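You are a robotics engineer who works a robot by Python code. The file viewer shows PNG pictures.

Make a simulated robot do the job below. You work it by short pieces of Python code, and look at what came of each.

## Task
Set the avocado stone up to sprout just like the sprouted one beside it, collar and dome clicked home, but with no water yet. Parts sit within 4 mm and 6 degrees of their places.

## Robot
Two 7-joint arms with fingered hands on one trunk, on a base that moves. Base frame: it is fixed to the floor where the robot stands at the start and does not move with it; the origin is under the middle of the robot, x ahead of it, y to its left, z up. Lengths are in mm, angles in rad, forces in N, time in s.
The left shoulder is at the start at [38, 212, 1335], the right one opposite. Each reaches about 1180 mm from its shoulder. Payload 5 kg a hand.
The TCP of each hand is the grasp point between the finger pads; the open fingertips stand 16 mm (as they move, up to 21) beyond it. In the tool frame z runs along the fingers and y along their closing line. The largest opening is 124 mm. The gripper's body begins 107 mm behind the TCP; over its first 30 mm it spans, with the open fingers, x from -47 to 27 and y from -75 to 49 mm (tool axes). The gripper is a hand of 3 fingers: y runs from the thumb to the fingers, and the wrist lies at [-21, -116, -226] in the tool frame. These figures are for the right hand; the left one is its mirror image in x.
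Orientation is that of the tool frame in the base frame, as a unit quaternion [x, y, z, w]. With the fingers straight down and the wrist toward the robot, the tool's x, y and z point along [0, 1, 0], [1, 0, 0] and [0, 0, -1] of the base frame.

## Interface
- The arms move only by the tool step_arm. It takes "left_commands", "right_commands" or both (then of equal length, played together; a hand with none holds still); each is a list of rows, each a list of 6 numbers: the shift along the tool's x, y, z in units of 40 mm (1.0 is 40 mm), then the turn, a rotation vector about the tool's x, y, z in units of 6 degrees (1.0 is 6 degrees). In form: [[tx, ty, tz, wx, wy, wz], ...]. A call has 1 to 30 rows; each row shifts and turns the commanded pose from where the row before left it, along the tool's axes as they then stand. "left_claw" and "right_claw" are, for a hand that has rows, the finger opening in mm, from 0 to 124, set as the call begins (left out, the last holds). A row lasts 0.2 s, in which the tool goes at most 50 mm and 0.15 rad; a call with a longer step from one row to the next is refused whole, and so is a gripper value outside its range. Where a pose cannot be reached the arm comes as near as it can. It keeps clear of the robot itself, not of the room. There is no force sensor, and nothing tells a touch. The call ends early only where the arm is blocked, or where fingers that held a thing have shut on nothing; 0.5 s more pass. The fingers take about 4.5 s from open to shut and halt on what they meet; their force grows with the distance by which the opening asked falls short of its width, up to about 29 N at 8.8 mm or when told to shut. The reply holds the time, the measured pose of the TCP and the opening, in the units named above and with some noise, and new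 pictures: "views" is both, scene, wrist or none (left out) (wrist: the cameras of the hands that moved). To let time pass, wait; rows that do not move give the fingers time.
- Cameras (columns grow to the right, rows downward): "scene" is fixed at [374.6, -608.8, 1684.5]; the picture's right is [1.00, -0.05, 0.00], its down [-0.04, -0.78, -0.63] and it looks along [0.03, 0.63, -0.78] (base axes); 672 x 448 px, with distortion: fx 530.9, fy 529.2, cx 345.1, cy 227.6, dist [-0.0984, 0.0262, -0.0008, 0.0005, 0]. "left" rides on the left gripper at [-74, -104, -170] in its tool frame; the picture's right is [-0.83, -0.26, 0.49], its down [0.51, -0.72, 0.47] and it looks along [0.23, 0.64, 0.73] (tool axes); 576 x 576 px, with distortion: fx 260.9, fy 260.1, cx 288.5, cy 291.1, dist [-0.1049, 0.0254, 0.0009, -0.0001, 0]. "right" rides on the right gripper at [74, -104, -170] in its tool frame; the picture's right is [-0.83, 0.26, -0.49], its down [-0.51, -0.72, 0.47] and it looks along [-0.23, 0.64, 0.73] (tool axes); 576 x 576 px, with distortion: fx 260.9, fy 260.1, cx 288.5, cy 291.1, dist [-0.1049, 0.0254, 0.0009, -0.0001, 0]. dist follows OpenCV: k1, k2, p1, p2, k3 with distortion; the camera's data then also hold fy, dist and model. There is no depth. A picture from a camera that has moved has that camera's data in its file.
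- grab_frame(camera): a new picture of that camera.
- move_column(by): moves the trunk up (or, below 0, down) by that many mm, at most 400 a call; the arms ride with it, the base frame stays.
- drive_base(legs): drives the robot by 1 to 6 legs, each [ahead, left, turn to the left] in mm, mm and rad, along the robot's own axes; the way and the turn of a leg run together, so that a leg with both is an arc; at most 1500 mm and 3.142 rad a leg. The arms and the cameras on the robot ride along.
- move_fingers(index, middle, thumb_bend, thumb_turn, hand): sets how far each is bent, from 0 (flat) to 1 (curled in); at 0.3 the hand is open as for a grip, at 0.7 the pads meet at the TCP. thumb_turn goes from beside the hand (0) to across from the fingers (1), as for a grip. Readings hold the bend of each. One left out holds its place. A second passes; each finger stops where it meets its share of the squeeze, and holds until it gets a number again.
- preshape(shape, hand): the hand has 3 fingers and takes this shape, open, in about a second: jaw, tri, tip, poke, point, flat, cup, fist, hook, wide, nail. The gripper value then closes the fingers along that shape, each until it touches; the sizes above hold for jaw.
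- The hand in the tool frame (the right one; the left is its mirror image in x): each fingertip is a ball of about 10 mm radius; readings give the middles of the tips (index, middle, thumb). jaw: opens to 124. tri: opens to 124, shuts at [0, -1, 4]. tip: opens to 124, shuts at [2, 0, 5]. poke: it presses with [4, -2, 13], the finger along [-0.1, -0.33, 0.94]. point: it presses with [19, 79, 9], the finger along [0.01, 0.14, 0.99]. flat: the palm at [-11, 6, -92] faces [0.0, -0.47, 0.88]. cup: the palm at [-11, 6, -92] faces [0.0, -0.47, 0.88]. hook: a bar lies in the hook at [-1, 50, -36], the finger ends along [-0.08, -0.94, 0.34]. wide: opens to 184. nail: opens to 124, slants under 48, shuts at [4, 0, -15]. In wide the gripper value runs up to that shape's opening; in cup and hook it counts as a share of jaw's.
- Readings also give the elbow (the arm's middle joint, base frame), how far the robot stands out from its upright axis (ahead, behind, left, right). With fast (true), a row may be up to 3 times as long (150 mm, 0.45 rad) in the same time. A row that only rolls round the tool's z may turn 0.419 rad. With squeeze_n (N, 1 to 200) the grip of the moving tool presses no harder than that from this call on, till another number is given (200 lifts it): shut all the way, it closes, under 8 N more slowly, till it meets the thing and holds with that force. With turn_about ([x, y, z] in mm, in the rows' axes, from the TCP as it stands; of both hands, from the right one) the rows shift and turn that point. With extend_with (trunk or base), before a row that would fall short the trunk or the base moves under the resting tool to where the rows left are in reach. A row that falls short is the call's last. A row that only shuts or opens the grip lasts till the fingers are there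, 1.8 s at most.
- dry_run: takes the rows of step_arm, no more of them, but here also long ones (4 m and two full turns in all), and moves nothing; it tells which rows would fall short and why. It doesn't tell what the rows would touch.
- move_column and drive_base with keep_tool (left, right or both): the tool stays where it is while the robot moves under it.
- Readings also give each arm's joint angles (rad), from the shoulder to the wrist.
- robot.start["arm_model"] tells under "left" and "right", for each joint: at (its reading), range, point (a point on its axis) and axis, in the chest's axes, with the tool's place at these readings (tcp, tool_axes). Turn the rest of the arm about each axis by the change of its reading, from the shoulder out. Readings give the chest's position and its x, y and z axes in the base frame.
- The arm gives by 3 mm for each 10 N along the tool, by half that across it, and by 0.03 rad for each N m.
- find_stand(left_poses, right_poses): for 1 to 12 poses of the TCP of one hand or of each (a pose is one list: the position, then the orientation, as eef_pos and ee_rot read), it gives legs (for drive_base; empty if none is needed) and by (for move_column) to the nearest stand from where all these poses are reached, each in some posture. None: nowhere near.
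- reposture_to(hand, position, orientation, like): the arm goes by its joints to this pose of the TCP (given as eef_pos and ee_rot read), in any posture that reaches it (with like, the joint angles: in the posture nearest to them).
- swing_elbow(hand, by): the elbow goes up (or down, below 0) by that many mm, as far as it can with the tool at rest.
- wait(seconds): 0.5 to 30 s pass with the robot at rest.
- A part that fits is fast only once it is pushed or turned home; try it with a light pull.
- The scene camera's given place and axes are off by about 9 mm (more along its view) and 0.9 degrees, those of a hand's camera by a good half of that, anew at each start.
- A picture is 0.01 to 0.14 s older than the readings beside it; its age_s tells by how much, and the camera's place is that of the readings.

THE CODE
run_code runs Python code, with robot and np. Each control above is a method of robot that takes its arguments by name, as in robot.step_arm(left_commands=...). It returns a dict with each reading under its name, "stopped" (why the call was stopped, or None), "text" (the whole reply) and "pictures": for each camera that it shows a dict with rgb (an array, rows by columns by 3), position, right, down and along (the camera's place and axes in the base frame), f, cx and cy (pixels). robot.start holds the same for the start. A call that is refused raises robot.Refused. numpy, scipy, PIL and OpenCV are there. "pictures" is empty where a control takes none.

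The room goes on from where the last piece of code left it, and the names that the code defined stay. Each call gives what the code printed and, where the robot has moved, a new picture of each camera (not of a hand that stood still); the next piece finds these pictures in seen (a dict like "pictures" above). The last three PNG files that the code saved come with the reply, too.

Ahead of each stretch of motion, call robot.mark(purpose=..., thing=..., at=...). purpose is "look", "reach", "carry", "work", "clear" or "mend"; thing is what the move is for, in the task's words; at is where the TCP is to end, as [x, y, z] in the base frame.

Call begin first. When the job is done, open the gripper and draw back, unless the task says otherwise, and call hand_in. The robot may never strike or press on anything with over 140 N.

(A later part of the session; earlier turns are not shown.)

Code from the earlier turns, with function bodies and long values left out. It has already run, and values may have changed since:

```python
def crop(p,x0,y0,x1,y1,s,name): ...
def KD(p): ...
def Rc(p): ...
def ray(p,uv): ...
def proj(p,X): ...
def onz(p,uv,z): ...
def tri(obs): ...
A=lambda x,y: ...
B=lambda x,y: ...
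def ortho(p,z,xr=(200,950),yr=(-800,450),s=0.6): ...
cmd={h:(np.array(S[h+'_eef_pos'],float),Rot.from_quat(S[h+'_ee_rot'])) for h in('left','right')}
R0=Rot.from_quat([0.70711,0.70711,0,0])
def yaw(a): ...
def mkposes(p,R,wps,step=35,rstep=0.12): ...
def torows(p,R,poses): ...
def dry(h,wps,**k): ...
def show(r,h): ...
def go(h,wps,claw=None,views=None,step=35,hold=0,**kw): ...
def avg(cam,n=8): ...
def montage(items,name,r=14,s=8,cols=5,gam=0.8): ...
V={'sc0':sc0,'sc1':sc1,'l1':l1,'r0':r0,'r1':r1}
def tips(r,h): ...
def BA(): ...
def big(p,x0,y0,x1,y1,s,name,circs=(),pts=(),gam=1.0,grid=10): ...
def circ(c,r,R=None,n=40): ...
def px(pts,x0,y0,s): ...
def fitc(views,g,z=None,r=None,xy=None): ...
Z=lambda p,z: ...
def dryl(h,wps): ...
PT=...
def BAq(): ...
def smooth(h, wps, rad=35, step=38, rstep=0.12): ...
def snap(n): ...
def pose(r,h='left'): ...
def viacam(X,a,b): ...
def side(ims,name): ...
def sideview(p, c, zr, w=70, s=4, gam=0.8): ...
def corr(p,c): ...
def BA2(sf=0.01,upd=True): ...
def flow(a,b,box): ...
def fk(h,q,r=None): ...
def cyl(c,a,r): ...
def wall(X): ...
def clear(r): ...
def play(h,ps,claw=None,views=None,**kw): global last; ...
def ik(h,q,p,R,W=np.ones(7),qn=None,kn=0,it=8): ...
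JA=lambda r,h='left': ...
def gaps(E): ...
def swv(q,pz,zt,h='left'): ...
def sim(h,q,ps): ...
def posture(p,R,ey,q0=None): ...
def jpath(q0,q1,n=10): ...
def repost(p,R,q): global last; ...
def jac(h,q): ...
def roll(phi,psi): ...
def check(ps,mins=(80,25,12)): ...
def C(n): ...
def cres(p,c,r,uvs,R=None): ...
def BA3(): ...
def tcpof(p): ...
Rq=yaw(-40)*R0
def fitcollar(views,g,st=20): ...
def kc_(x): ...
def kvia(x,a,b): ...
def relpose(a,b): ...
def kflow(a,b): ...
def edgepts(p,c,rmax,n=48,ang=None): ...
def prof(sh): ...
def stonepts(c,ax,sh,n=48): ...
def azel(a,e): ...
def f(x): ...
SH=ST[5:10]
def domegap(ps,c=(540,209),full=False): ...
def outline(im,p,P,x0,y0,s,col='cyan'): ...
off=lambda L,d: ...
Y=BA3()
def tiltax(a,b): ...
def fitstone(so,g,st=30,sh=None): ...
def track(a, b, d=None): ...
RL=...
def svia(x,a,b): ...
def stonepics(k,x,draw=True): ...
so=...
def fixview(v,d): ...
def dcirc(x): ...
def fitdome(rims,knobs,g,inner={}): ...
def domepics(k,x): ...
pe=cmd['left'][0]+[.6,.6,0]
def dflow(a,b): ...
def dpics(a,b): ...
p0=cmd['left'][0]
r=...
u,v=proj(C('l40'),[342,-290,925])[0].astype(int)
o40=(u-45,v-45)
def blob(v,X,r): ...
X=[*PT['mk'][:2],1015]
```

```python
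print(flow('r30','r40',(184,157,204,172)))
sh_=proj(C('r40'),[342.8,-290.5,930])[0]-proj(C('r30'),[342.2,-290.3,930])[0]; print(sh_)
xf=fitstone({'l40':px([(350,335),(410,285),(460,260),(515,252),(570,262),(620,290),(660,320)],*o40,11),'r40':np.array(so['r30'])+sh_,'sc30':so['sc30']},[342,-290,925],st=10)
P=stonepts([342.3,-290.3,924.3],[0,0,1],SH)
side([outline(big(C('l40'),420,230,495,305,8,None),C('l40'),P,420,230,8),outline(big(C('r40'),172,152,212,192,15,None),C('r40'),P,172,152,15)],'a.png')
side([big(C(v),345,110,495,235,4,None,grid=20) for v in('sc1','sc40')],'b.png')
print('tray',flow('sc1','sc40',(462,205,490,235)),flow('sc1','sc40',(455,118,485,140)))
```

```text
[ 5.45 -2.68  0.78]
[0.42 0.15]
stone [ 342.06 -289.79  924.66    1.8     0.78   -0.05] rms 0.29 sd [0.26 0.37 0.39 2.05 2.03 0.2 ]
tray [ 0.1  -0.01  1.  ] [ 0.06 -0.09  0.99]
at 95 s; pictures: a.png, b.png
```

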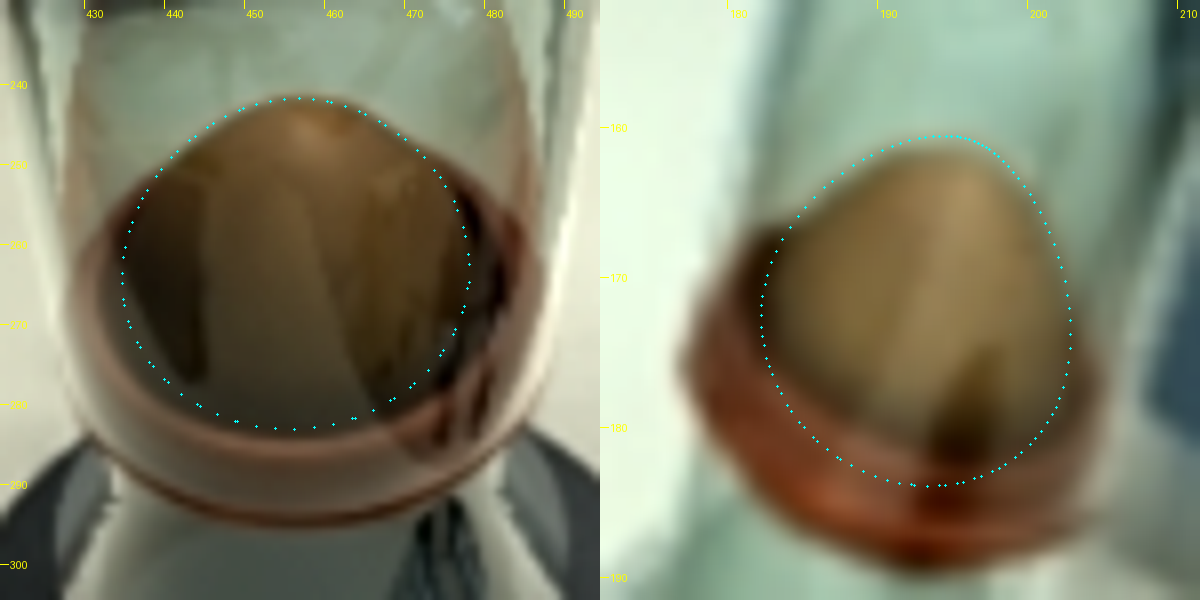

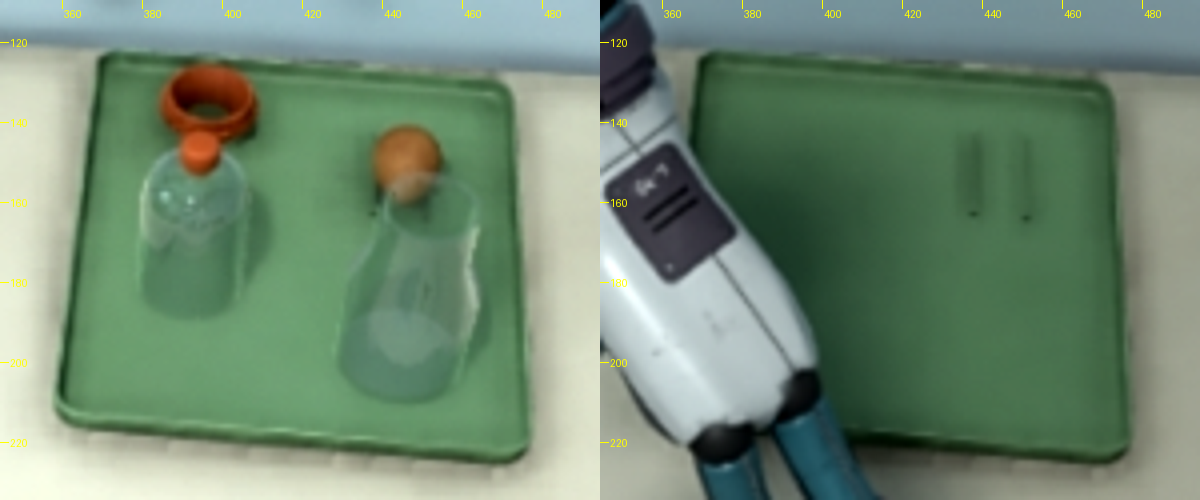

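Request:
hand_in()

```text
Handed in.
```

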